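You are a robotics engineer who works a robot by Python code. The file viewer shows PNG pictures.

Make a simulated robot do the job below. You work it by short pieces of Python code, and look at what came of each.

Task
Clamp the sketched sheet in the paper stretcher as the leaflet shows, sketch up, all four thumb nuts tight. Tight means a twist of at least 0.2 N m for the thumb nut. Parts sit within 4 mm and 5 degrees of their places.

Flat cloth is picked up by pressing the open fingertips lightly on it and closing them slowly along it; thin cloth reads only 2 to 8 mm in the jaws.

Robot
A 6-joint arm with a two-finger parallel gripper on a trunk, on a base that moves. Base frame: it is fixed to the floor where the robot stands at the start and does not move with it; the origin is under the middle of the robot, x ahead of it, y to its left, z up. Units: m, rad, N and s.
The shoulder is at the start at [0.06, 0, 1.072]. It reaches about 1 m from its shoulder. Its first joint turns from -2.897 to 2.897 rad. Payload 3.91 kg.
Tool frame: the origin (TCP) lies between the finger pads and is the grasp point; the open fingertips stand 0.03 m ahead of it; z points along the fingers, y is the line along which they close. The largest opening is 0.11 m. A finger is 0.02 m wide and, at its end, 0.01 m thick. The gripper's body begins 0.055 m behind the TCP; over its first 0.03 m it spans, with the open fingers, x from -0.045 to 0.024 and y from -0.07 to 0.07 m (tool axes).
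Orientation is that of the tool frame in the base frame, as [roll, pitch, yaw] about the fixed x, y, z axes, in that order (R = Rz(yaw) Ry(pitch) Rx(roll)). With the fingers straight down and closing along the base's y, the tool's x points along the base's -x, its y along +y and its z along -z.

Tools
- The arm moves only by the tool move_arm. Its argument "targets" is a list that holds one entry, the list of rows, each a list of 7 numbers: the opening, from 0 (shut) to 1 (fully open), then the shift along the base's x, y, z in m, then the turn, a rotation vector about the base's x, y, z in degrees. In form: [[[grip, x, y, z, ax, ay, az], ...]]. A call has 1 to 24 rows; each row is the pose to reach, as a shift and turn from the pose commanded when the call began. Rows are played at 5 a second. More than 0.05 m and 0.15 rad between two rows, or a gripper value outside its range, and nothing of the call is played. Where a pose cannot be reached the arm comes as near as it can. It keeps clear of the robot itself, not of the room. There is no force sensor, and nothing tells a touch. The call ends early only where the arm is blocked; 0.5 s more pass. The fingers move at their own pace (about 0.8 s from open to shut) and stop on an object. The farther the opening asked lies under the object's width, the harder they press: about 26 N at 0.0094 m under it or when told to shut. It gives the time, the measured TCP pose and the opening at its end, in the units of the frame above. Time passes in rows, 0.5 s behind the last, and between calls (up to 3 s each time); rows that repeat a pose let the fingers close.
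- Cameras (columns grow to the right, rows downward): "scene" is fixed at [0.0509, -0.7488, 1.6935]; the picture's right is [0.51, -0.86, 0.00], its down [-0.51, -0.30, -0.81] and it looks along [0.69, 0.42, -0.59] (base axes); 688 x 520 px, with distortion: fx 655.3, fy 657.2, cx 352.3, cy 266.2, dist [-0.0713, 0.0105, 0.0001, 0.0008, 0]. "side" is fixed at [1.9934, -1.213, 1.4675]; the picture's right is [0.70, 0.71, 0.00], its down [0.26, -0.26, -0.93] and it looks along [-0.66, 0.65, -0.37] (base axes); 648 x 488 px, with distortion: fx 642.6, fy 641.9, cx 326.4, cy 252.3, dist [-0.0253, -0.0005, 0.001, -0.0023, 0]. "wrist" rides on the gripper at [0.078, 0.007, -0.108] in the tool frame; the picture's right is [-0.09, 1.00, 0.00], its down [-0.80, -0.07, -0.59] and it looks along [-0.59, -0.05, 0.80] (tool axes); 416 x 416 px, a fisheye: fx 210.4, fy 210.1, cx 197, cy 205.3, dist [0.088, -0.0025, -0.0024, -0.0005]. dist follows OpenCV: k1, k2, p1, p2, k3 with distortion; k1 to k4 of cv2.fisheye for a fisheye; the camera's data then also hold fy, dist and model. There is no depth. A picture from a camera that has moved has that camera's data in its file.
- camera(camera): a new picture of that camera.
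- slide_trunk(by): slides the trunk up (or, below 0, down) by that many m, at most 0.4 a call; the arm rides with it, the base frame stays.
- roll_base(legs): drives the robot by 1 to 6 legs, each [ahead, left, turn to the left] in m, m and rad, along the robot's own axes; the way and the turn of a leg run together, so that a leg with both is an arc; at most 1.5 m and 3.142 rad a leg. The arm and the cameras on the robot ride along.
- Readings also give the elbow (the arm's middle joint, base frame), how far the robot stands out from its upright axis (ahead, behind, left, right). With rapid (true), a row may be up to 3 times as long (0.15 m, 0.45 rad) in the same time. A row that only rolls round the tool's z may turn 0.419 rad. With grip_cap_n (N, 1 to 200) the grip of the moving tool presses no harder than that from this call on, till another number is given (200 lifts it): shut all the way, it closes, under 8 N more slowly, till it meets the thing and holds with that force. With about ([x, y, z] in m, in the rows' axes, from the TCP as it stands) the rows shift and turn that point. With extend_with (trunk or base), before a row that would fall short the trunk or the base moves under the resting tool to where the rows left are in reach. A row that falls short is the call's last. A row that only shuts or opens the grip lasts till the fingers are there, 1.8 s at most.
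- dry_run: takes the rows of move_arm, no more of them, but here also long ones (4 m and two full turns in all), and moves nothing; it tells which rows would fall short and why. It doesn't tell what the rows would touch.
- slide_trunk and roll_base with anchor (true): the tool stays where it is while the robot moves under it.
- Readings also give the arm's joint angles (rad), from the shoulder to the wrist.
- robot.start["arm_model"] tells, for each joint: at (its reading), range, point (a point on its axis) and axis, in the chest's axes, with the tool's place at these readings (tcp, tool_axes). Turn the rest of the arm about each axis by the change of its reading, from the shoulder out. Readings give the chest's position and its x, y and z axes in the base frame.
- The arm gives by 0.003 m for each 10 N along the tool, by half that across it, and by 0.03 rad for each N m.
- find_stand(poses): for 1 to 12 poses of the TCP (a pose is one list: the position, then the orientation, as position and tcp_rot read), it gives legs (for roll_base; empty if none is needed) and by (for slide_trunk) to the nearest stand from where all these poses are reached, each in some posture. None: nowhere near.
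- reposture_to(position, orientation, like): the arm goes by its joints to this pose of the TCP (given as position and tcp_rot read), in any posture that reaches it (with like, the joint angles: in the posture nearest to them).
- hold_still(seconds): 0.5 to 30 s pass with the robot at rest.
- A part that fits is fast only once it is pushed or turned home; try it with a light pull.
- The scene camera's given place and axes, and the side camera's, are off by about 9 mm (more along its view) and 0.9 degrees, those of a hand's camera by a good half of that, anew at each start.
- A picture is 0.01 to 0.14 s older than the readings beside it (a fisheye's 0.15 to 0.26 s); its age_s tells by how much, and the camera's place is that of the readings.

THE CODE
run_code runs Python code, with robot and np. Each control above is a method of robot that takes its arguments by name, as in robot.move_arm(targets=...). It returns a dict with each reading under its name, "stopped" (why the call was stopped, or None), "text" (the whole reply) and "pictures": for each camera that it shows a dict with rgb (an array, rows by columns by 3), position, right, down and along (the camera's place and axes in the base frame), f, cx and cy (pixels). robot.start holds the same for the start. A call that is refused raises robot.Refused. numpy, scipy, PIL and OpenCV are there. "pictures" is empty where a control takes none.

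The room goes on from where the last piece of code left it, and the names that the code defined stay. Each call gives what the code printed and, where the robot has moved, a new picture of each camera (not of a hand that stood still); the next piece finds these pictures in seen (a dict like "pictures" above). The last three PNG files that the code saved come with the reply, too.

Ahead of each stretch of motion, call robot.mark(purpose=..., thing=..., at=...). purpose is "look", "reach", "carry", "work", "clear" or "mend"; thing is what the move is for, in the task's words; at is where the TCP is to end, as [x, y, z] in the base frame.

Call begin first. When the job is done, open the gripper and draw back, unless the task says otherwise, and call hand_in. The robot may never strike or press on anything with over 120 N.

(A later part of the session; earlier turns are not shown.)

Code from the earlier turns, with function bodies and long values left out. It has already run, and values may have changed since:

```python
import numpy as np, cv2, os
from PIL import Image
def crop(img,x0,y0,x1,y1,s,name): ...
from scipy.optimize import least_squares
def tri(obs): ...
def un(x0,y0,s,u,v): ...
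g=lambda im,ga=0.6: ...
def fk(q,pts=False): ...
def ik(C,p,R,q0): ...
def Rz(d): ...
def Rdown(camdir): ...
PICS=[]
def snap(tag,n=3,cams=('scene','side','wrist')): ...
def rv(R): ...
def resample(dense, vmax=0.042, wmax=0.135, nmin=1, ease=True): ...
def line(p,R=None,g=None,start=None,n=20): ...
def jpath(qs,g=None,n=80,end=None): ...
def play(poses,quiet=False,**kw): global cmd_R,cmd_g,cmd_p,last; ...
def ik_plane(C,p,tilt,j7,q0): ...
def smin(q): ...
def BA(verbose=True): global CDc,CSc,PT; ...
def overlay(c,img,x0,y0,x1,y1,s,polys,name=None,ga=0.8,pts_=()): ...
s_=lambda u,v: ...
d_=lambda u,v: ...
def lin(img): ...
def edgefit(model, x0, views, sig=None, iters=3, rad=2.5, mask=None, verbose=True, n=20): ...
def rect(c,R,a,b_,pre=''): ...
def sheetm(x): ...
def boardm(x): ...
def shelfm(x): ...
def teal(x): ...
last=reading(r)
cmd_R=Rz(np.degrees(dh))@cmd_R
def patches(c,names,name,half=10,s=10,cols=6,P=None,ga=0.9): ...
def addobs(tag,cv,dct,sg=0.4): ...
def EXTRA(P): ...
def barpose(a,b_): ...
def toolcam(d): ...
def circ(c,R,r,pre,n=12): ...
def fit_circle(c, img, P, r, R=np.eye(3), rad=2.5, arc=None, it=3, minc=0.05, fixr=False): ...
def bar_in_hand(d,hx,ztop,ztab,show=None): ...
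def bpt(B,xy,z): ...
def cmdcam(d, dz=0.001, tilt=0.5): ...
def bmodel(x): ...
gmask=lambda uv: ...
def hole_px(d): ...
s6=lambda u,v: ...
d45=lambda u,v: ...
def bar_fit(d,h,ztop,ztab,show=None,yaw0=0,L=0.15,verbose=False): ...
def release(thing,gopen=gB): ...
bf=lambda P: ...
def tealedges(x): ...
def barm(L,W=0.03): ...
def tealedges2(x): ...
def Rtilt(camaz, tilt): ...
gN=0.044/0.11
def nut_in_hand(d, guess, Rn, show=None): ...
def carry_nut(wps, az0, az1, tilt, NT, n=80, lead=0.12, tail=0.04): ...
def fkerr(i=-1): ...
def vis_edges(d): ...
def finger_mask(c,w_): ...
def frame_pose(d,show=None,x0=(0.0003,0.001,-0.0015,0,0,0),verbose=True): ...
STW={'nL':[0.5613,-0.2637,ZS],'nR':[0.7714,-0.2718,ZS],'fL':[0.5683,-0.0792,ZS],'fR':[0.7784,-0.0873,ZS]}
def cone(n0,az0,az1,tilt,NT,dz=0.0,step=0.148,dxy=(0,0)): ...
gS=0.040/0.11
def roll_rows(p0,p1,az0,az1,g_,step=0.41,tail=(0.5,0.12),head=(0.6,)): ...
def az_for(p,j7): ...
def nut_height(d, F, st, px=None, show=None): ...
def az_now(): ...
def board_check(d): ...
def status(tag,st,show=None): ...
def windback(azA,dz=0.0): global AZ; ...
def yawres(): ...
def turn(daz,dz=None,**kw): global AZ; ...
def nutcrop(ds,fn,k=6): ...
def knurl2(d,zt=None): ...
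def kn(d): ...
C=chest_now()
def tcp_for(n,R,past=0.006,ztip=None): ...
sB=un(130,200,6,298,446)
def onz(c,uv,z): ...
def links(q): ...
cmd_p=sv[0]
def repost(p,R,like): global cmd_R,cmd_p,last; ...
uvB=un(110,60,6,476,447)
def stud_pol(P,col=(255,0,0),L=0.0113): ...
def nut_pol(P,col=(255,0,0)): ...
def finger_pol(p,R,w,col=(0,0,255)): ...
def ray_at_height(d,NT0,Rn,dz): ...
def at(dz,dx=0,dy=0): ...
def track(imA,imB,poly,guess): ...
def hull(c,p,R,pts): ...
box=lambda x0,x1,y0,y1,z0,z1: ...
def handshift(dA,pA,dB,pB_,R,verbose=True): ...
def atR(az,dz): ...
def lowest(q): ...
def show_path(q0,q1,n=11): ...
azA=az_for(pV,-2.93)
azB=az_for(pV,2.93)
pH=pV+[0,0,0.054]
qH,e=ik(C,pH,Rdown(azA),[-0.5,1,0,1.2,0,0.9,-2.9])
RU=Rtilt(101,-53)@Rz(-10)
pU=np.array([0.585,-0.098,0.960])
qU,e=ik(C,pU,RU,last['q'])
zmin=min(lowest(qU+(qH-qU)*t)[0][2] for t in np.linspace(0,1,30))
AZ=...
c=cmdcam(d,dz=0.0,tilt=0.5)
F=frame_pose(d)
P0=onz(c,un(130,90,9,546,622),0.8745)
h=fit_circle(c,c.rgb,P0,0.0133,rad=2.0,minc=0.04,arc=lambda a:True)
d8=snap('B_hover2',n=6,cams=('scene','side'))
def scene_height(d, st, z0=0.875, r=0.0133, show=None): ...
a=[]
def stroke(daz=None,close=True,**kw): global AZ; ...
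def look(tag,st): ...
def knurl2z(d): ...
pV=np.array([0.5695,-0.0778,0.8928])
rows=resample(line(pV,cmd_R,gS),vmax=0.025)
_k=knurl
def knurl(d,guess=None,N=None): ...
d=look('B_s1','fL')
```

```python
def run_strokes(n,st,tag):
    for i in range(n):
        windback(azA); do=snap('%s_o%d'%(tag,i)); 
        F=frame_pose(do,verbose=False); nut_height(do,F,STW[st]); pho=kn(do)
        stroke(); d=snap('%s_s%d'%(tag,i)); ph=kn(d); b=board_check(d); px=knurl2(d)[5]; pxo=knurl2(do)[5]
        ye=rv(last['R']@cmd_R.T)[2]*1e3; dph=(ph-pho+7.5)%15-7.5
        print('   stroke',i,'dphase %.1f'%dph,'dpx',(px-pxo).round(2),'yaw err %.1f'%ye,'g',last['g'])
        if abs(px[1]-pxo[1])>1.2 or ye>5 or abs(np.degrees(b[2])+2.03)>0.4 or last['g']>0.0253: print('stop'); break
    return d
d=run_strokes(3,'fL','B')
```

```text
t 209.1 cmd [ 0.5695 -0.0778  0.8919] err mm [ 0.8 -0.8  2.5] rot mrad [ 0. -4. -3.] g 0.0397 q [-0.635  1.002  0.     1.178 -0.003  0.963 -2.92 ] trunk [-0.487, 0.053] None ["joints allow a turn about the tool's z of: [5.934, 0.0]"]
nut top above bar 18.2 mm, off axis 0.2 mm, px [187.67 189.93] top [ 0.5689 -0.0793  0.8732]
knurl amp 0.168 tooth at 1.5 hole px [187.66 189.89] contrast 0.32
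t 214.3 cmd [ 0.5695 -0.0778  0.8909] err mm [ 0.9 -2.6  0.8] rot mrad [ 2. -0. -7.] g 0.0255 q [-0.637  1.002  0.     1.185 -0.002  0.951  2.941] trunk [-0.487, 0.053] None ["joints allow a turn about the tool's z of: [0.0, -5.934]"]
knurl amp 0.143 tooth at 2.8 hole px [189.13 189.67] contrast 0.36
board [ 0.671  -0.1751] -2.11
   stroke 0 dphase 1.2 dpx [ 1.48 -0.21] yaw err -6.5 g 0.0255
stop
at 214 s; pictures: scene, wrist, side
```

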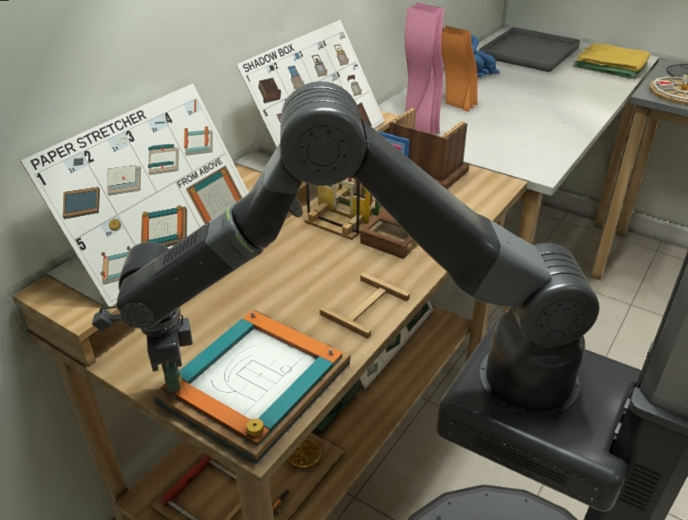

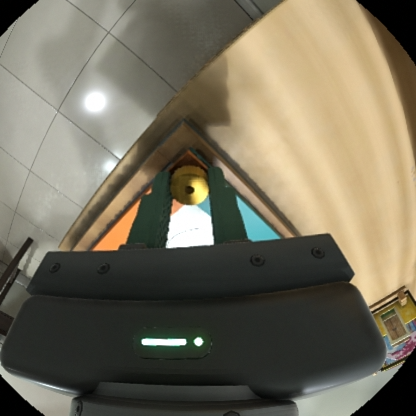

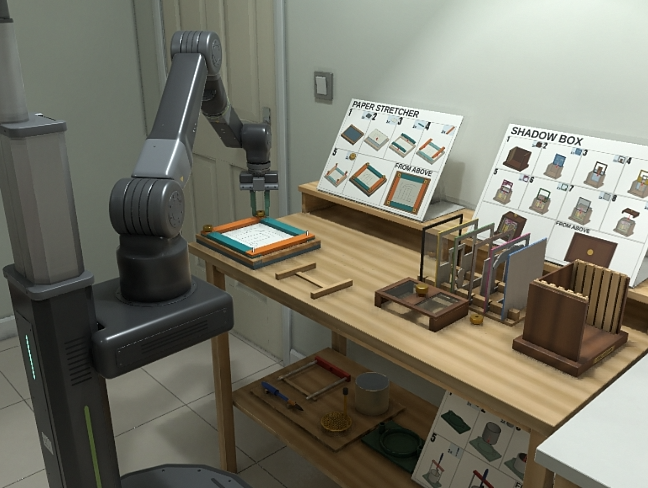

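```python
def run_strokes(n,st,tag):
    for i in range(n):
        windback(azA); do=snap('%s_o%d'%(tag,i)); 
        F=frame_pose(do,verbose=False); nut_height(do,F,STW[st]); pho=kn(do)
        stroke(); d=snap('%s_s%d'%(tag,i)); ph=kn(d); b=board_check(d); px=knurl2(d)[5]; pxo=knurl2(do)[5]
        F=frame_pose(d,verbose=False); nut_height(d,F,STW[st])
        ye=rv(last['R']@cmd_R.T)[2]*1e3; dph=(ph-pho+7.5)%15-7.5
        print('   stroke',i,'dphase %.1f'%dph,'dpx',(px-pxo).round(2),'yaw err %.1f'%ye,'g',last['g'])
        if abs(px[1]-pxo[1])>1.5 or ye>6 or abs(np.degrees(b[2])+2.03)>0.4: print('stop'); break
    return d
d=run_strokes(2,'fL','B2')
```

```text
t 218.6 cmd [ 0.5695 -0.0778  0.8909] err mm [-0.2 -1.8  2. ] rot mrad [-3. -6. -6.] g 0.0396 q [-0.639  1.005  0.     1.18  -0.005  0.96  -2.915] trunk [-0.487, 0.053] None ["joints allow a turn about the tool's z of: [5.934, 0.0]"]
nut top above bar 16.3 mm, off axis 0.1 mm, px [189.32 188.33] top [ 0.5698 -0.0781  0.8718]
knurl amp 0.131 tooth at 5.0 hole px [189.37 188.51] contrast 0.32
t 224.2 cmd [ 0.5695 -0.0778  0.89  ] err mm [ 1.2 -1.9  1.3] rot mrad [-1. -2. -2.] g 0.0258 q [-0.637  1.005  0.     1.182 -0.002  0.956  2.937] trunk [-0.487, 0.053] None ["joints allow a turn about the tool's z of: [0.0, -5.934]"]
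knurl amp 0.152 tooth at -6.1 hole px [188.98 188.74] contrast 0.38
board [ 0.671  -0.1751] -2.09
nut top above bar 15.6 mm, off axis 0.3 mm, px [188.99 188.75] top [ 0.5696 -0.078   0.8715]
   stroke 0 dphase 3.8 dpx [-0.4   0.23] yaw err -1.5 g 0.0258
t 229.0 cmd [ 0.5695 -0.0778  0.89  ] err mm [ 1.2 -2.1  1.1] rot mrad [-7. -6. -0.] g 0.0406 q [-0.637  1.007  0.     1.18  -0.002  0.96  -2.922] trunk [-0.487, 0.053] None ["joints allow a turn about the tool's z of: [5.934, 0.0]"]
nut top above bar 16.4 mm, off axis 0.0 mm, px [188.4  190.14] top [ 0.5695 -0.0796  0.8711]
knurl amp 0.171 tooth at -0.8 hole px [188.41 190.05] contrast 0.33
t 234.2 cmd [ 0.5695 -0.0778  0.8891] err mm [ 2.1 -1.6  1.2] rot mrad [-5. -4. -6.] g 0.0251 q [-0.637  1.007  0.     1.18  -0.002  0.956  2.941] trunk [-0.487, 0.053] None ["joints allow a turn about the tool's z of: [0.0, -5.934]"]
knurl amp 0.171 tooth at -1.2 hole px [189.07 189.02] contrast 0.34
board [ 0.671  -0.1751] -2.1
nut top above bar 14.6 mm, off axis 0.0 mm, px [189.12 189.03] top [ 0.57   -0.0784  0.8703]
   stroke 1 dphase -0.4 dpx [ 0.66 -1.03] yaw err -5.5 g 0.0251
at 234 s; pictures: scene, wrist, side
```

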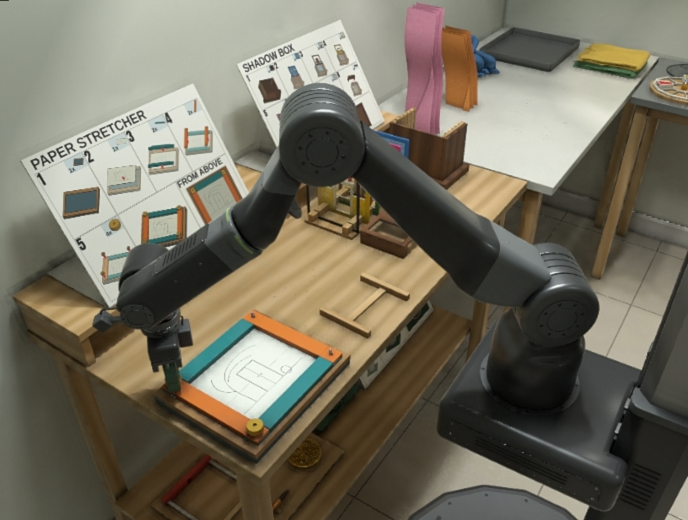

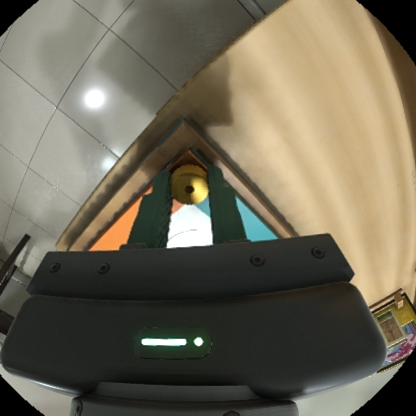

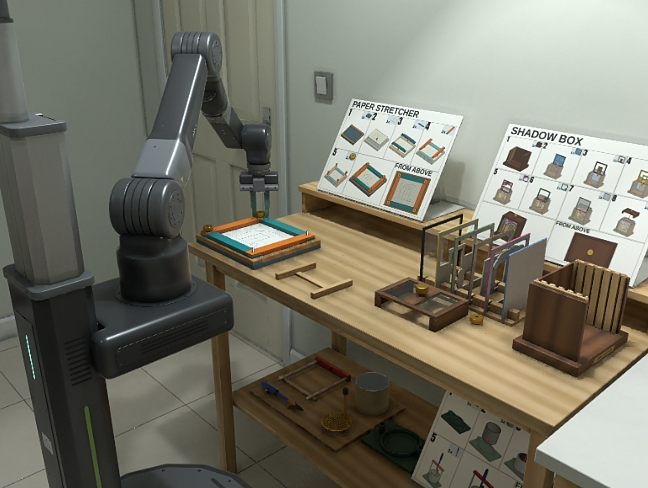

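```python
def finish(st,tag,steps,wb=True):
    if wb:
        windback(azA); 
    play([(cmd_p.copy(),cmd_R,0.0)],quiet=True,grip_cap_n=200)
    d=snap(tag+'_f0'); ph0=kn(d); px0=knurl2(d)[5]; g0=last['g']; print('g',g0,'yaw err %.1f'%(rv(last['R']@cmd_R.T)[2]*1e3)); hits=0
    for i,da in enumerate(steps):
        if AZ+da<azB-0.5: print('end of stroke'); break
        turn(da,quiet=True,dz=-0.001*abs(da)/360*(hits==0))
        d=snap(tag+'_f%d'%(i+1)); ph=kn(d); px=knurl2(d)[5]; b=board_check(d); ye=rv(last['R']@cmd_R.T)[2]*1e3; dph=(ph-ph0+7.5)%15-7.5
        print('   part',i,da,'dphase %.1f'%dph,'dpx',(px-px0).round(2),'yaw err %.1f'%ye,'g',last['g'])
        slip=abs(last['g']-g0)>0.00035 or np.abs(px-px0).max()>0.8 or ye>5
        ph0,px0,g0=ph,px,last['g']
        if slip or abs(np.degrees(b[2])+2.03)>0.4: print('slip seen'); break
    return d
d=finish('fL','B',[-112.5,-67.5,-67.5,-67.5])
```

```text
t 238.7 cmd [ 0.5695 -0.0778  0.8891] err mm [ 1.7 -1.1  1.6] rot mrad [-1. -4. -1.] g 0.0402 q [-0.637  1.009  0.     1.178 -0.003  0.956 -2.918] trunk [-0.487, 0.053] None ["joints allow a turn about the tool's z of: [5.934, 0.0]"]
knurl amp 0.094 tooth at 5.7 hole px [189.13 189.84] contrast 0.36
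g 0.0255 yaw err -1.3
AZ 0.6784742328482309 yawres -1583.2 yaw err -3.9
knurl amp 0.028 tooth at -4.8 hole px [188.98 189.03] contrast 0.16
board [ 0.671  -0.1751] -2.11
   part 0 -112.5 dphase 4.5 dpx [-0.16 -0.81] yaw err -3.9 g 0.0245
slip seen
at 241 s; pictures: scene, wrist, side
```

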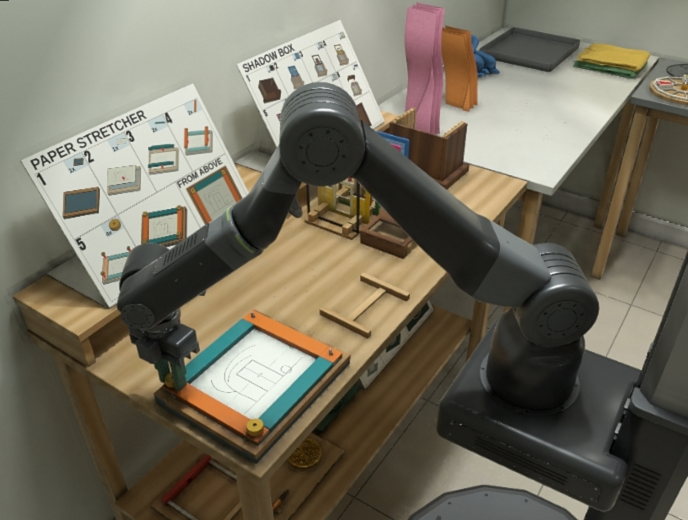

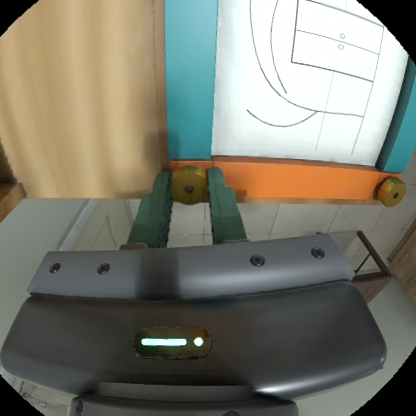

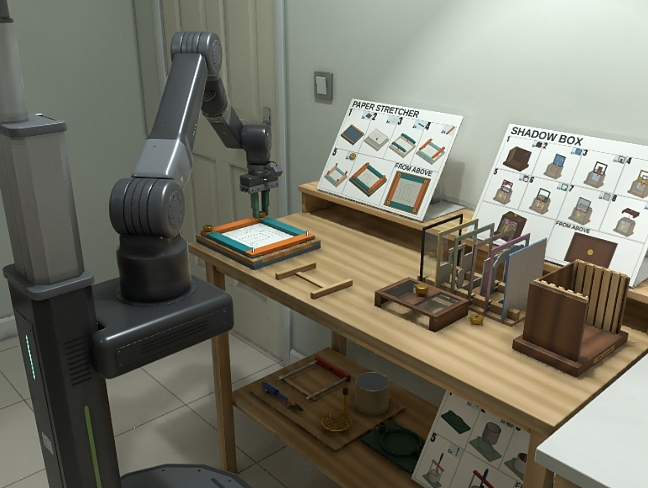

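```python
def parts(tag,steps,stop=True):
    d=PICS[-1] if 'wrist' in PICS[-1] else snap(tag); ph0=kn(d); px0=knurl2(d)[5]; g0=last['g']
    for i,da in enumerate(steps):
        if AZ+da<azB-0.5: print('end of stroke'); break
        turn(da,quiet=True,dz=-0.001*abs(da)/360*stop)
        d=snap(tag+'_p%d'%(i+1)); ph=kn(d); px=knurl2(d)[5]; b=board_check(d); ye=rv(last['R']@cmd_R.T)[2]*1e3; dph=(ph-ph0+7.5)%15-7.5
        print('   part',i,da,'dphase %.1f'%dph,'dpx',(px-px0).round(2),'yaw err %.1f'%ye,'g',last['g'])
        slip=abs(last['g']-g0)>0.00035 or np.abs(px-px0).max()>0.8 or ye>5
        ph0,px0,g0=ph,px,last['g']
        if (slip and stop) or abs(np.degrees(b[2])+2.03)>0.4: print('slip seen'); break
    return d
d=parts('B',[-67.5,-67.5,-67.5])
```

```text
knurl amp 0.028 tooth at -4.8 hole px [188.98 189.03] contrast 0.16
AZ -66.82152576715177 yawres -1591.1 yaw err 5.3
knurl amp 0.113 tooth at -0.1 hole px [189.32 190.64] contrast 0.13
board [ 0.6711 -0.1752] -2.1
   part 0 -67.5 dphase 4.7 dpx [0.35 1.61] yaw err 5.3 g 0.0252
slip seen
at 242 s; pictures: scene, wrist, side
```

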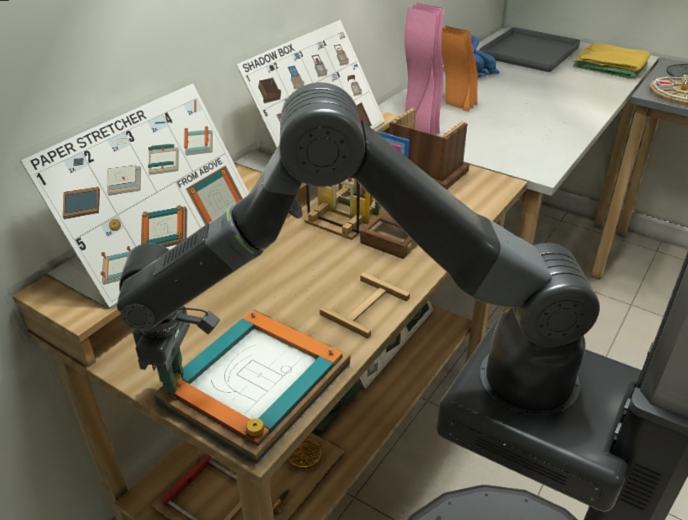

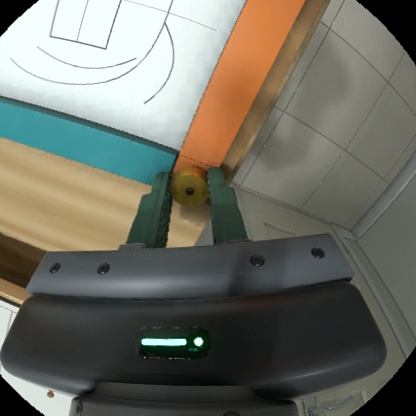

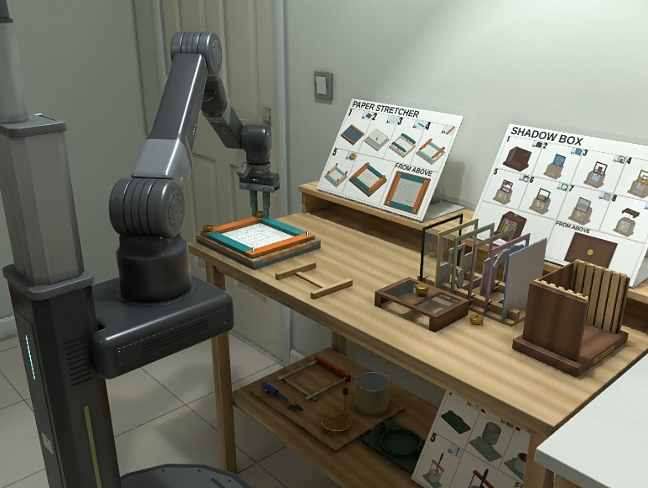

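```python
d=parts('Bz',[-22.5,-22.5],stop=False)
```

```text
knurl amp 0.113 tooth at -0.1 hole px [189.32 190.64] contrast 0.13
AZ -89.32152576715177 yawres -1581.2 yaw err -2.0
knurl amp 0.137 tooth at -3.9 hole px [189.06 190.02] contrast 0.10
board [ 0.6711 -0.1752] -2.1
   part 0 -22.5 dphase -3.8 dpx [-0.26 -0.62] yaw err -2.0 g 0.0247
AZ -111.82152576715177 yawres -1584.9 yaw err 1.7
knurl amp 0.134 tooth at -7.1 hole px [189.5  191.11] contrast 0.22
board [ 0.6711 -0.1752] -2.1
   part 1 -22.5 dphase -3.3 dpx [0.44 1.09] yaw err 1.7 g 0.0258
at 244 s; pictures: scene, wrist, side
```

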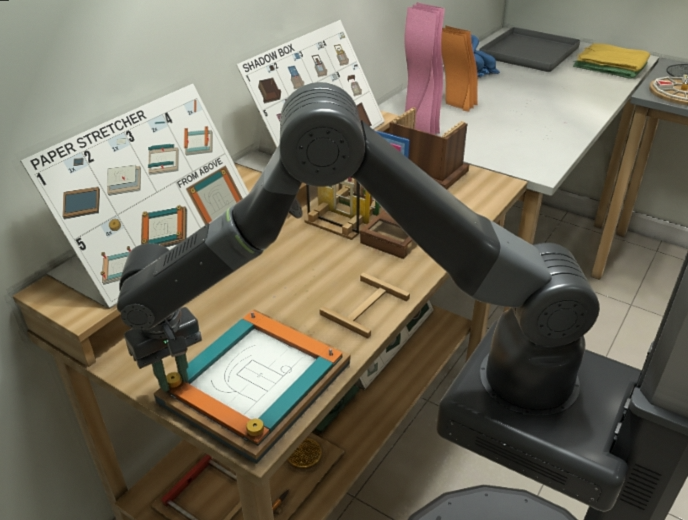

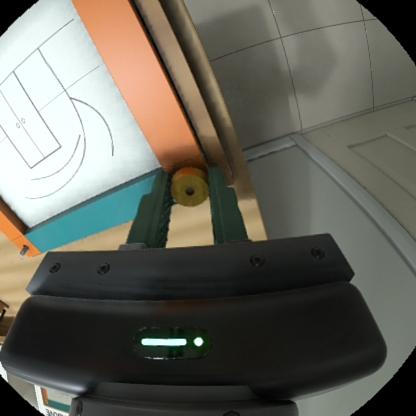

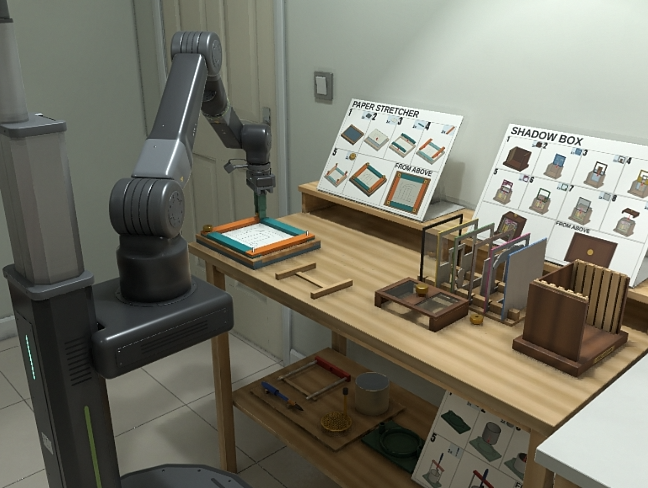

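```python
dB0=[x for x in PICS if x['tag']=='B_pre'][0]; c=cmdcam(dB0,dz=0.0,tilt=0.5)
uvC=un(346,100,10,546,508); sC=un(130,200,6,796,174)
print('C wrist',onz(c,uvC,0.8345).round(4),'scene',onz(CSc,sC,0.8345).round(4),tri([(c,uvC),(CSc,sC)]))
print('B wrist',onz(c,uvB,0.8345).round(4),'scene',onz(CSc,sB,0.8345).round(4))
for u,v in ((672,668),(640,620),(500,410),(385,255)): print('divider foot',onz(c,un(346,100,10,u,v),0.8185).round(4))
d9=snap('free',n=8,cams=('scene','side'))
crop(g(d9['scene'].rgb,0.6),240,195,300,250,18,'a.png')
crop(g(d9['scene'].rgb,0.7),240,140,460,300,5,'b.png')
```

```text
C wrist [1.0619 0.1086 0.8345] scene [1.0611 0.1069 0.8345] (array([1.06327105, 0.10898778, 0.83315927]), [array([-0.1,  0.4]), array([-0.1, -0.2])])
B wrist [0.8266 0.156  0.8345] scene [0.8254 0.1525 0.8345]
divider foot [1.0922 0.0953 0.8185]
divider foot [1.0921 0.1028 0.8185]
divider foot [1.0933 0.1379 0.8185]
divider foot [1.0941 0.1671 0.8185]
at 244 s; pictures: a.png, b.png
```

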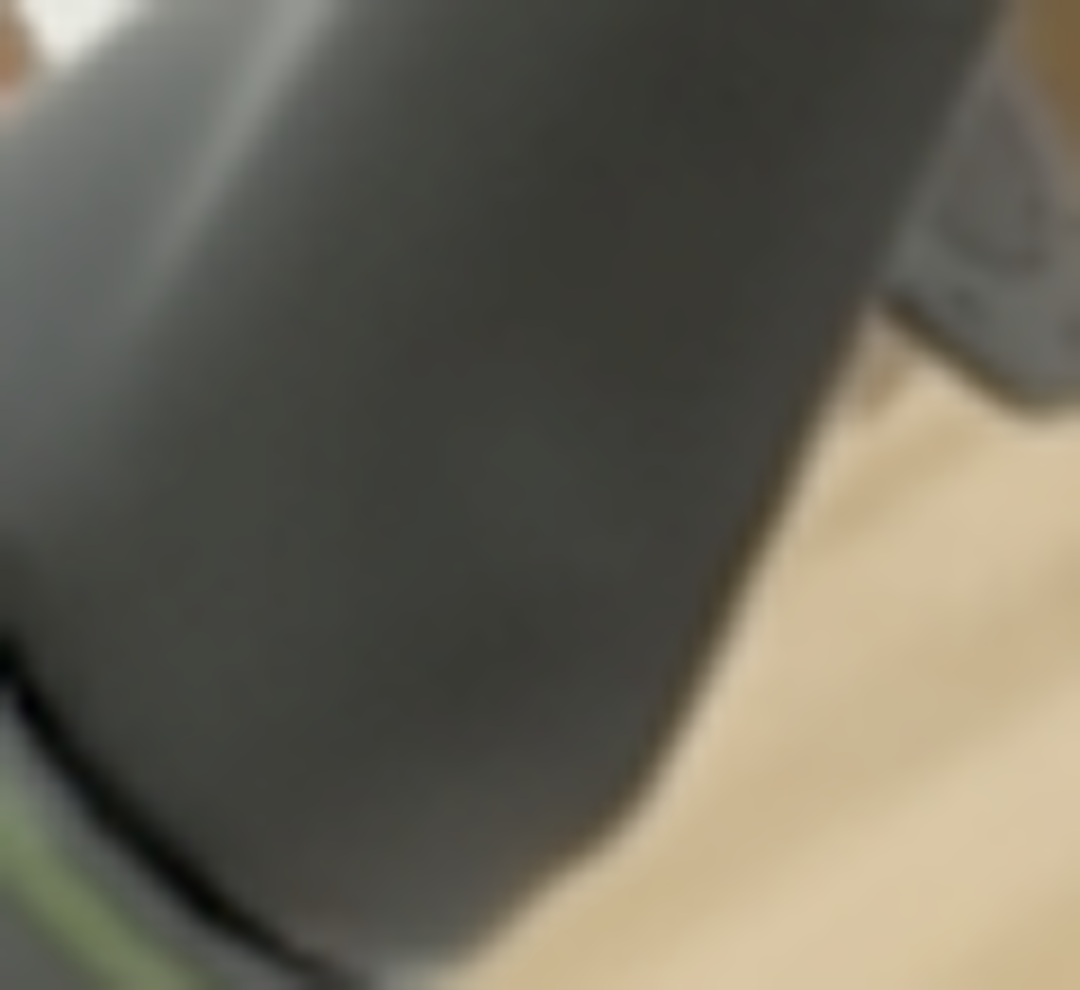

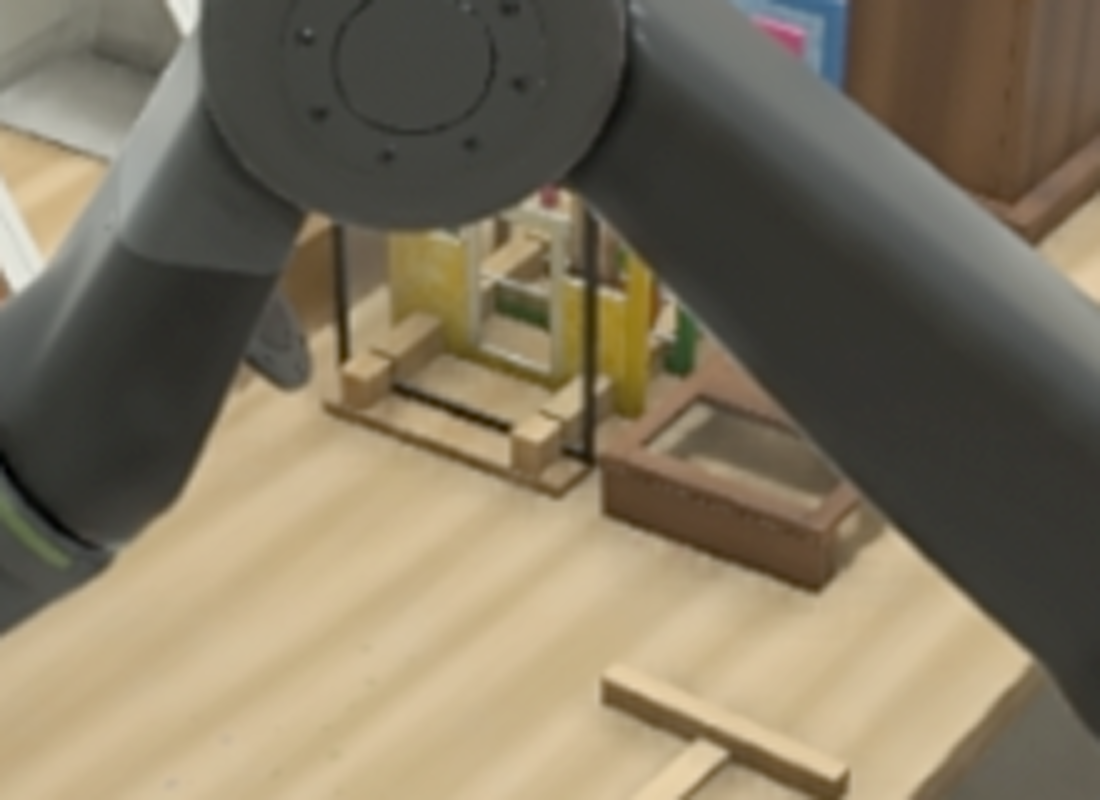

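```python
dA=[x for x in PICS if x['tag']=='A6_3'][0]
ims=np.mean([x['scene'].rgb.astype(float) for x in PICS if x['tag'] in ('A6_3','A6_2','A6_1','A5_3','A5_2','A4_7')],0).astype(np.uint8)
for u,v in ((860,180),(888,166)): print(onz(CSc,un(130,200,6,u,v),0.819).round(4))
def boxpol(x0,x1,y0,y1,z0,z1,col=(255,0,0),yaw=0,about=None):
    a=np.array([x0,y0,0]) if about is None else np.array(about); T=lambda P:(np.array(P)-a)@Rz(yaw).T+a
    out=[(T([(x0,y0,z),(x1,y0,z),(x1,y1,z),(x0,y1,z),(x0,y0,z)]),col) for z in (z0,z1)]
    return out+[(T([(x,y,z0),(x,y,z1)]),col) for x in (x0,x1) for y in (y0,y1)]
pol=boxpol(1.0915,1.1095,0.094,0.20,0.819,0.892,yaw=-2.26)+nut_pol(np.array([1.0615,0.1072,0.8345]))
pol+=[(np.array([(0.95,0.0901,z),(1.2,0.0802,z)]),(0,0,255)) for z in (0.892,0.907)]
overlay(CSc,ims,240,195,300,250,18,pol,'a.png',ga=0.6)
# rack's left edge
for u,v in ((325,405),(560,497)): print('rack',onz(CSc,un(240,140,5,u,v),0.819).round(3))
for u,v in ((603,515),(820,592)): print('lid',onz(CSc,un(240,140,5,u,v),0.819).round(3))
```

```text
[1.0891 0.0976 0.819 ]
[1.1033 0.094  0.819 ]
rack [1.162 0.055 0.819]
rack [ 1.155 -0.085  0.819]
lid [ 1.153 -0.11   0.819]
lid [ 1.152 -0.225  0.819]
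at 244 s; pictures: a.png
```

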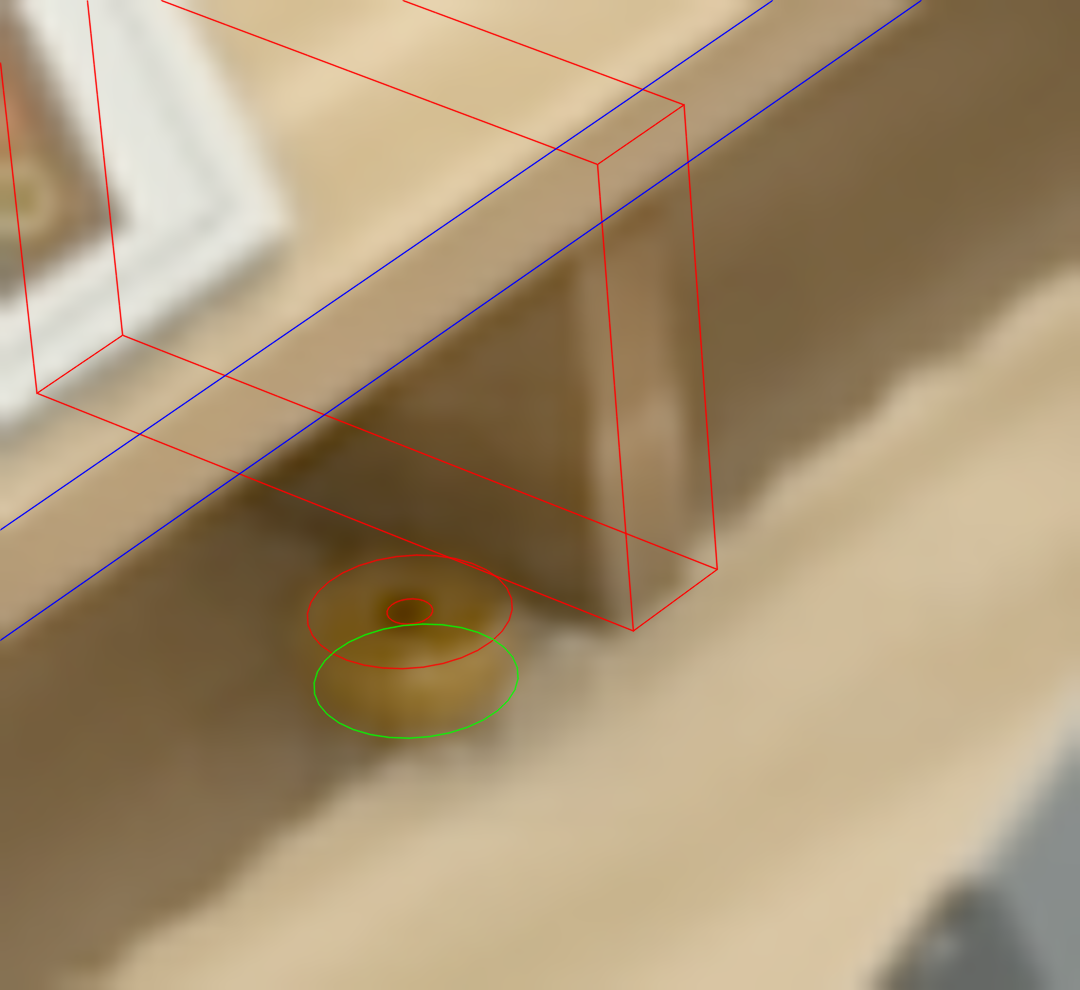

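```python
nC=np.array([1.062,0.1086,0.8275])
for az in (84,88,92):
    R=Rtilt(az,-65); p=tcp_for(nC,R,past=0.004,ztip=0.8291)
    for nm,pp in (('grasp',p),('pre',p+[0,-0.04,0.016])):
        q,e=ik(C,pp,R,[0.2,1.2,0,1.2,-0.6,-0.5,-2.7]); T,P,fe=links(q); print(az,nm,q.round(2),'%.4f %.3f'%(e,smin(q)),'J6',P[5].round(3),'fe',fe.round(3),'elbow',P[3].round(3))
for az in (110,120,130,140,150):
    R=Rtilt(az,-65); p=tcp_for(np.r_[0.7795,-0.0855,0],R,ztip=0.8684+0.0106); q,e=ik(C,p,R,[0,1.0,0,1.9,-0.6,-0.9,-2.8]); T,P,fe=links(q); print('fR',az,q.round(2),'%.4f %.3f'%(e,smin(q)),'J6',P[5].round(3),'fe',fe.round(3))
RC=Rtilt(88,-65); pC=tcp_for(nC,RC,past=0.004,ztip=0.8291); pPre=pC+[-0.004,-0.045,0.022]; qPre,e=ik(C,pPre,RC,[0.2,1.2,0,1.2,-0.6,-0.5,-2.7])
print(last['q'])
pM=np.array([0.70,-0.115,0.985]); qM,RM=ik_plane(C,pM,12,0.45,last['q']); print(qM.round(2))
show_path(qM,qPre)
```

```text
84 grasp [ 0.21  1.24  0.    1.39 -0.22 -0.63 -3.  ] 0.0070 -0.095 J6 [ 1.045 -0.099  0.93 ] fe [ 0.98  -0.097  0.923] elbow [ 0.95  -0.225  1.261]
84 pre [ 0.23  1.17  0.    1.53 -0.23 -0.7  -3.  ] 0.0092 -0.103 J6 [ 1.046 -0.138  0.946] fe [ 0.982 -0.136  0.94 ] elbow [ 0.955 -0.24   1.287]
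88 grasp [ 0.23  1.24  0.    1.4  -0.31 -0.65 -2.98] 0.0000 -0.098 J6 [ 1.054 -0.1    0.929] fe [ 0.989 -0.102  0.919] elbow [ 0.958 -0.226  1.259]
88 pre [ 0.25  1.18  0.    1.54 -0.31 -0.72 -3.  ] 0.0000 -0.106 J6 [ 1.054 -0.14   0.945] fe [ 0.989 -0.142  0.936] elbow [ 0.962 -0.241  1.285]
92 grasp [ 0.26  1.25  0.    1.4  -0.46 -0.68 -2.91] 0.0000 -0.099 J6 [ 1.068 -0.1    0.929] fe [ 1.005 -0.109  0.915] elbow [ 0.971 -0.228  1.257]
92 pre [ 0.28  1.18  0.    1.54 -0.45 -0.75 -2.94] 0.0000 -0.106 J6 [ 1.068 -0.14   0.945] fe [ 1.005 -0.148  0.933] elbow [ 0.975 -0.243  1.283]
fR 110 [-0.22  1.    0.    2.05 -0.22 -1.03 -3.  ] 0.0327 -0.121 J6 [ 0.861 -0.268  0.987] fe [ 0.801 -0.295  0.985]
fR 120 [-0.11  0.99  0.    2.04 -0.51 -1.02 -3.  ] 0.0257 -0.116 J6 [ 0.889 -0.25   0.99 ] fe [ 0.836 -0.287  0.986]
fR 130 [-0.    1.01  0.    2.02 -0.78 -1.04 -3.  ] 0.0165 -0.113 J6 [ 0.916 -0.233  0.987] fe [ 0.869 -0.278  0.982]
fR 140 [ 0.09  1.03  0.    1.98 -1.04 -1.06 -3.  ] 0.0046 -0.112 J6 [ 0.938 -0.215  0.981] fe [ 0.9   -0.267  0.974]
fR 150 [ 0.17  1.05  0.    1.91 -1.32 -1.08 -2.94] 0.0000 -0.114 J6 [ 0.958 -0.189  0.979] fe [ 0.931 -0.247  0.967]
[-0.635  1.005  0.     1.183  0.003  0.948  1.   ]
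[-0.47  0.64  0.    1.59  0.    0.7   0.45]
0.00 tip [ 0.696 -0.109  0.956] dir [-0.09  0.19 -0.98] lowest [ 0.73  -0.119  0.951] body z 1.029 wrist z 1.146 max y -0.085 smin 0.108
0.10 tip [ 0.725 -0.071  0.939] dir [-0.09  0.28 -0.95] lowest [ 0.76  -0.07   0.936] body z 1.013 wrist z 1.122 max y -0.052 smin 0.087
0.20 tip [ 0.757 -0.036  0.924] dir [-0.09  0.38 -0.92] lowest [ 0.734 -0.062  0.916] body z 0.984 wrist z 1.098 max y -0.010 smin 0.064
0.30 tip [ 0.791 -0.006  0.911] dir [-0.09  0.46 -0.88] lowest [ 0.778 -0.035  0.897] body z 0.955 wrist z 1.074 max y 0.024 smin 0.042
0.40 tip [0.828 0.02  0.899] dir [-0.08  0.55 -0.83] lowest [ 0.825 -0.009  0.88 ] body z 0.929 wrist z 1.049 max y 0.050 smin 0.018
0.50 tip [0.866 0.041 0.888] dir [-0.06  0.62 -0.78] lowest [0.874 0.014 0.866] body z 0.909 wrist z 1.025 max y 0.068 smin -0.005
0.60 tip [0.905 0.057 0.878] dir [-0.05  0.69 -0.72] lowest [0.903 0.031 0.854] body z 0.888 wrist z 1.000 max y 0.082 smin -0.027
0.70 tip [0.944 0.067 0.87 ] dir [-0.03  0.76 -0.65] lowest [0.954 0.046 0.844] body z 0.871 wrist z 0.976 max y 0.089 smin -0.049
0.80 tip [0.982 0.073 0.863] dir [-0.01  0.81 -0.58] lowest [1.003 0.056 0.839] body z 0.861 wrist z 0.951 max y 0.089 smin -0.069
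0.90 tip [1.02  0.073 0.857] dir [ 0.01  0.86 -0.5 ] lowest [1.049 0.062 0.839] body z 0.860 wrist z 0.927 max y 0.084 smin -0.088
1.00 tip [1.057 0.068 0.851] dir [ 0.03  0.91 -0.42] lowest [1.091 0.062 0.842] body z 0.857 wrist z 0.903 max y 0.073 smin -0.106
at 244 s; pictures: none, as the robot has not moved
```

```python
azC=58; RC=Rtilt(azC,-65); hC=np.array([np.cos(np.radians(azC)),np.sin(np.radians(azC)),0]); rC=np.array([hC[1],-hC[0],0])
gC=0.038/0.11
pC=tcp_for(nC,RC,past=0.0035,ztip=0.8291)-0.003*rC; pPre=pC-0.04*hC+[0,-0.006,0.020]
for nm,pp in (('grasp',pC),('pre',pPre)):
    q,e=ik(C,pp,RC,[0.1,1.2,0,1.2,0.9,-0.5,2.6]); T,P,fe=links(q); print(nm,pp.round(4),q.round(2),'%.4f %.3f'%(e,smin(q)),'J6',P[5].round(3),'fe',fe.round(3),'elbow',P[3].round(3))
qPre=q
for az in (78,72,64,56):
    R=Rtilt(az,-65); p=tcp_for(np.r_[0.7795,-0.0855,0],R,ztip=0.8684+0.0106); q,e=ik(C,p,R,[0,1.0,0,1.9,1.0,-0.9,2.8]); T,P,fe=links(q); print('fR',az,q.round(2),'%.4f %.3f'%(e,smin(q)),'J6',P[5].round(3),'fe',fe.round(3))
pM=np.array([0.665,-0.10,0.972]); qM,RM=ik_plane(C,pM,8,1.35,last['q']); print(qM.round(2))
show_path(qM,qPre)
```

```text
grasp [1.0469 0.0901 0.8418] [ 0.06  1.22  0.    1.22  0.89 -0.57  2.55] 0.0000 -0.069 J6 [ 0.948 -0.067  0.929] fe [ 0.91  -0.026  0.962] elbow [ 0.894 -0.22   1.268]
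pre [1.0257 0.0502 0.8618] [ 0.02  1.14  0.    1.37  0.86 -0.64  2.63] 0.0000 -0.077 J6 [ 0.926 -0.107  0.949] fe [ 0.885 -0.066  0.978] elbow [ 0.878 -0.236  1.298]
fR 78 [-0.53  0.99  0.    1.86  0.85 -0.92  2.9 ] 0.0000 -0.098 J6 [ 0.736 -0.288  0.979] fe [ 0.675 -0.268  0.993]
fR 72 [-0.55  0.98  0.    1.81  1.02 -0.92  2.81] 0.0000 -0.099 J6 [ 0.715 -0.282  0.979] fe [ 0.659 -0.255  0.998]
fR 64 [-0.56  0.98  0.    1.73  1.23 -0.94  2.7 ] 0.0000 -0.105 J6 [ 0.688 -0.271  0.979] fe [ 0.64  -0.235  1.004]
fR 56 [-0.57  0.99  0.    1.65  1.41 -0.99  2.6 ] 0.0000 -0.114 J6 [ 0.663 -0.257  0.979] fe [ 0.625 -0.214  1.009]
[-0.51  0.73  0.    1.47  0.    0.81  1.35]
0.00 tip [ 0.662 -0.096  0.943] dir [-0.06  0.12 -0.99] lowest [ 0.677 -0.128  0.938] body z 1.017 wrist z 1.135 max y -0.039 smin 0.124
0.10 tip [ 0.666 -0.065  0.925] dir [-0.15  0.2  -0.97] lowest [ 0.69  -0.09   0.916] body z 0.989 wrist z 1.112 max y -0.011 smin 0.107
0.20 tip [ 0.677 -0.033  0.911] dir [-0.21  0.3  -0.93] lowest [ 0.693 -0.062  0.898] body z 0.962 wrist z 1.089 max y 0.012 smin 0.086
0.30 tip [ 0.696 -0.001  0.899] dir [-0.24  0.41 -0.88] lowest [ 0.703 -0.031  0.883] body z 0.940 wrist z 1.066 max y 0.031 smin 0.063
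0.40 tip [0.725 0.03  0.889] dir [-0.23  0.52 -0.82] lowest [0.721 0.    0.871] body z 0.921 wrist z 1.043 max y 0.061 smin 0.041
0.50 tip [0.762 0.057 0.881] dir [-0.18  0.62 -0.76] lowest [0.749 0.031 0.862] body z 0.905 wrist z 1.020 max y 0.084 smin 0.019
0.60 tip [0.807 0.079 0.874] dir [-0.1   0.71 -0.69] lowest [0.786 0.058 0.855] body z 0.892 wrist z 0.997 max y 0.100 smin -0.003
0.70 tip [0.86  0.093 0.868] dir [ 0.02  0.78 -0.62] lowest [0.832 0.079 0.85 ] body z 0.882 wrist z 0.975 max y 0.106 smin -0.023
0.80 tip [0.918 0.097 0.861] dir [ 0.16  0.81 -0.56] lowest [0.886 0.093 0.846] body z 0.874 wrist z 0.952 max y 0.104 smin -0.041
0.90 tip [0.978 0.091 0.855] dir [ 0.32  0.81 -0.49] lowest [0.946 0.096 0.843] body z 0.868 wrist z 0.930 max y 0.106 smin -0.059
1.00 tip [1.039 0.073 0.849] dir [ 0.48  0.77 -0.42] lowest [1.008 0.088 0.84 ] body z 0.855 wrist z 0.909 max y 0.095 smin -0.077
at 244 s; pictures: none, as the robot has not moved
```

```python
pPre=pC-0.05*hC+[0,-0.012,0.024]; qPre,e=ik(C,pPre,RC,qPre); print(pPre,qPre.round(2))
def jik(p,j5,j6,j7,q0):
    def f(v): return (C@fk(np.array([v[0],v[1],0,v[2],j5,j6,j7])))[:3,3]-p
    v=least_squares(f,np.array(q0)[[0,1,3]]).x; q=np.array([v[0],v[1],0,v[2],j5,j6,j7]); return q,(C@fk(q))[:3,:3]
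pM=np.array([0.89,-0.085,0.945]); qM,RM=jik(pM,0.25,0.32,1.9,last['q']); print(qM.round(2),RM[:,2].round(2))
show_path(qM,qPre)
qU,e=ik(C,cmd_p+[0,0,0.034],cmd_R,last['q']); qU2,_=jik(cmd_p+[0.05,-0.002,0.058],0.02,0.93,1.12,qU)
sv=cmd_p.copy(); cmd_p=cmd_p+[0,0,0.034]
dense=jpath([qU,qU2,qM],g=gC,end=(pM,RM)); cmd_p=sv
rows=[(cmd_p.copy(),cmd_R,gS),(cmd_p+[0,0,0.012],cmd_R,gS),(cmd_p+[0,0,0.034],cmd_R,gS)]+resample(dense,vmax=0.046,wmax=0.14)
q=last['q']
for p,R,g_ in rows:
    q,e=ik(C,p,R,q); print((p+0.03*R[:,2]).round(3),q.round(2),'%.3f'%smin(q),lowest(q)[0].round(3))
```

```text
[1.02040651 0.03569774 0.86577855] [ 0.01  1.12  0.    1.43  0.84 -0.66  2.66]
[-0.06  0.69  0.    1.7   0.25  0.32  1.9 ] [-0.09  0.42 -0.9 ]
0.00 tip [ 0.886 -0.072  0.918] dir [-0.09  0.42 -0.9 ] lowest [ 0.878 -0.104  0.904] body z 0.965 wrist z 1.090 max y -0.041 smin 0.053
0.10 tip [ 0.891 -0.047  0.911] dir [-0.08  0.5  -0.86] lowest [ 0.877 -0.076  0.896] body z 0.952 wrist z 1.074 max y -0.018 smin 0.038
0.20 tip [ 0.898 -0.024  0.905] dir [-0.06  0.57 -0.82] lowest [ 0.88  -0.049  0.888] body z 0.939 wrist z 1.058 max y 0.002 smin 0.024
0.30 tip [ 0.908 -0.002  0.898] dir [-0.02  0.63 -0.78] lowest [ 0.886 -0.024  0.881] body z 0.927 wrist z 1.041 max y 0.019 smin 0.009
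0.40 tip [0.921 0.016 0.892] dir [ 0.02  0.68 -0.73] lowest [ 0.895 -0.001  0.875] body z 0.917 wrist z 1.023 max y 0.033 smin -0.005
0.50 tip [0.936 0.032 0.886] dir [ 0.08  0.73 -0.68] lowest [0.907 0.02  0.869] body z 0.907 wrist z 1.006 max y 0.044 smin -0.018
0.60 tip [0.953 0.045 0.88 ] dir [ 0.15  0.76 -0.63] lowest [0.922 0.038 0.864] body z 0.898 wrist z 0.988 max y 0.051 smin -0.031
0.70 tip [0.972 0.054 0.874] dir [ 0.23  0.78 -0.58] lowest [0.94  0.052 0.859] body z 0.890 wrist z 0.969 max y 0.065 smin -0.044
0.80 tip [0.992 0.059 0.867] dir [ 0.31  0.79 -0.53] lowest [0.959 0.063 0.854] body z 0.882 wrist z 0.951 max y 0.074 smin -0.056
0.90 tip [1.013 0.061 0.86 ] dir [ 0.39  0.79 -0.47] lowest [0.98  0.07  0.849] body z 0.872 wrist z 0.932 max y 0.080 smin -0.068
1.00 tip [1.034 0.059 0.853] dir [ 0.48  0.77 -0.42] lowest [1.003 0.073 0.844] body z 0.859 wrist z 0.913 max y 0.080 smin -0.079
[ 0.57  -0.078  0.859] [-0.63  1.01  0.    1.18  0.    0.95  1.  ] 0.134 [ 0.541 -0.056  0.859]
[ 0.57  -0.078  0.871] [-0.63  0.99  0.    1.18  0.    0.97  1.  ] 0.134 [ 0.541 -0.056  0.871]
[ 0.57  -0.078  0.893] [-0.63  0.96  0.    1.17  0.    1.01  1.  ] 0.135 [ 0.541 -0.056  0.893]
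[ 0.585 -0.078  0.902] [-0.61  0.92  0.    1.21  0.01  0.99  1.04] 0.136 [ 0.611 -0.102  0.902]
[ 0.615 -0.079  0.916] [-0.56  0.86  0.    1.29  0.02  0.94  1.11] 0.137 [ 0.637 -0.105  0.915]
[ 0.643 -0.078  0.918] [-0.52  0.83  0.    1.34  0.03  0.88  1.19] 0.135 [ 0.661 -0.107  0.915]
[ 0.67  -0.078  0.918] [-0.47  0.8   0.    1.4   0.05  0.83  1.26] 0.130 [ 0.699 -0.096  0.914]
[ 0.696 -0.079  0.918] [-0.43  0.78  0.    1.45  0.07  0.77  1.33] 0.124 [ 0.722 -0.101  0.913]
[ 0.721 -0.081  0.917] [-0.38  0.76  0.    1.5   0.08  0.72  1.4 ] 0.116 [ 0.744 -0.106  0.911]
[ 0.744 -0.083  0.916] [-0.34  0.74  0.    1.54  0.1   0.67  1.48] 0.108 [ 0.764 -0.111  0.909]
[ 0.768 -0.084  0.915] [-0.29  0.72  0.    1.58  0.12  0.61  1.54] 0.100 [ 0.783 -0.114  0.907]
[ 0.79  -0.085  0.915] [-0.25  0.71  0.    1.61  0.14  0.56  1.61] 0.091 [ 0.801 -0.116  0.906]
[ 0.812 -0.084  0.915] [-0.21  0.7   0.    1.64  0.17  0.51  1.68] 0.083 [ 0.818 -0.117  0.904]
[ 0.833 -0.083  0.915] [-0.16  0.69  0.    1.67  0.19  0.45  1.74] 0.074 [ 0.835 -0.116  0.904]
[ 0.854 -0.08   0.915] [-0.12  0.69  0.    1.69  0.21  0.4   1.81] 0.066 [ 0.852 -0.113  0.903]
[ 0.876 -0.075  0.917] [-0.08  0.69  0.    1.7   0.24  0.35  1.87] 0.057 [ 0.869 -0.107  0.904]
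[ 0.887 -0.072  0.918] [-0.06  0.69  0.    1.7   0.25  0.32  1.9 ] 0.053 [ 0.878 -0.104  0.904]
at 244 s; pictures: none, as the robot has not moved
```

```python
robot.mark(purpose='clear',thing='thumb nut on the far left stud',at=(cmd_p+[0,0,0.034]).tolist())
robot.mark(purpose='reach',thing='thumb nut beside the shelf divider',at=pC.tolist())
play(rows)
repost(pPre,RC,qPre)
d=snap('C_pre'); crop(g(d['wrist'].rgb,0.7),130,80,270,220,8,'a.png')
```

```text
t 248.3 cmd [ 0.89  -0.085  0.945] err mm [ 2.5 -1.1 -0.8] rot mrad [-2. -2. -2.] g 0.0373 q [-0.061  0.682  0.     1.707  0.234  0.318  1.918] trunk [-0.487, 0.053] None ["joints allow a turn about the tool's z of: [1.047, -4.887]"]
t 250.8 cmd [1.0204 0.0357 0.8658] err mm [-0.1 -2.4  0.5] rot mrad [-3.  2. -6.] g 0.0373 q [ 0.007  1.112  0.     1.431  0.857 -0.663  2.653] [-0.487, 0.053] None
at 251 s; pictures: scene, wrist, side, a.png
```

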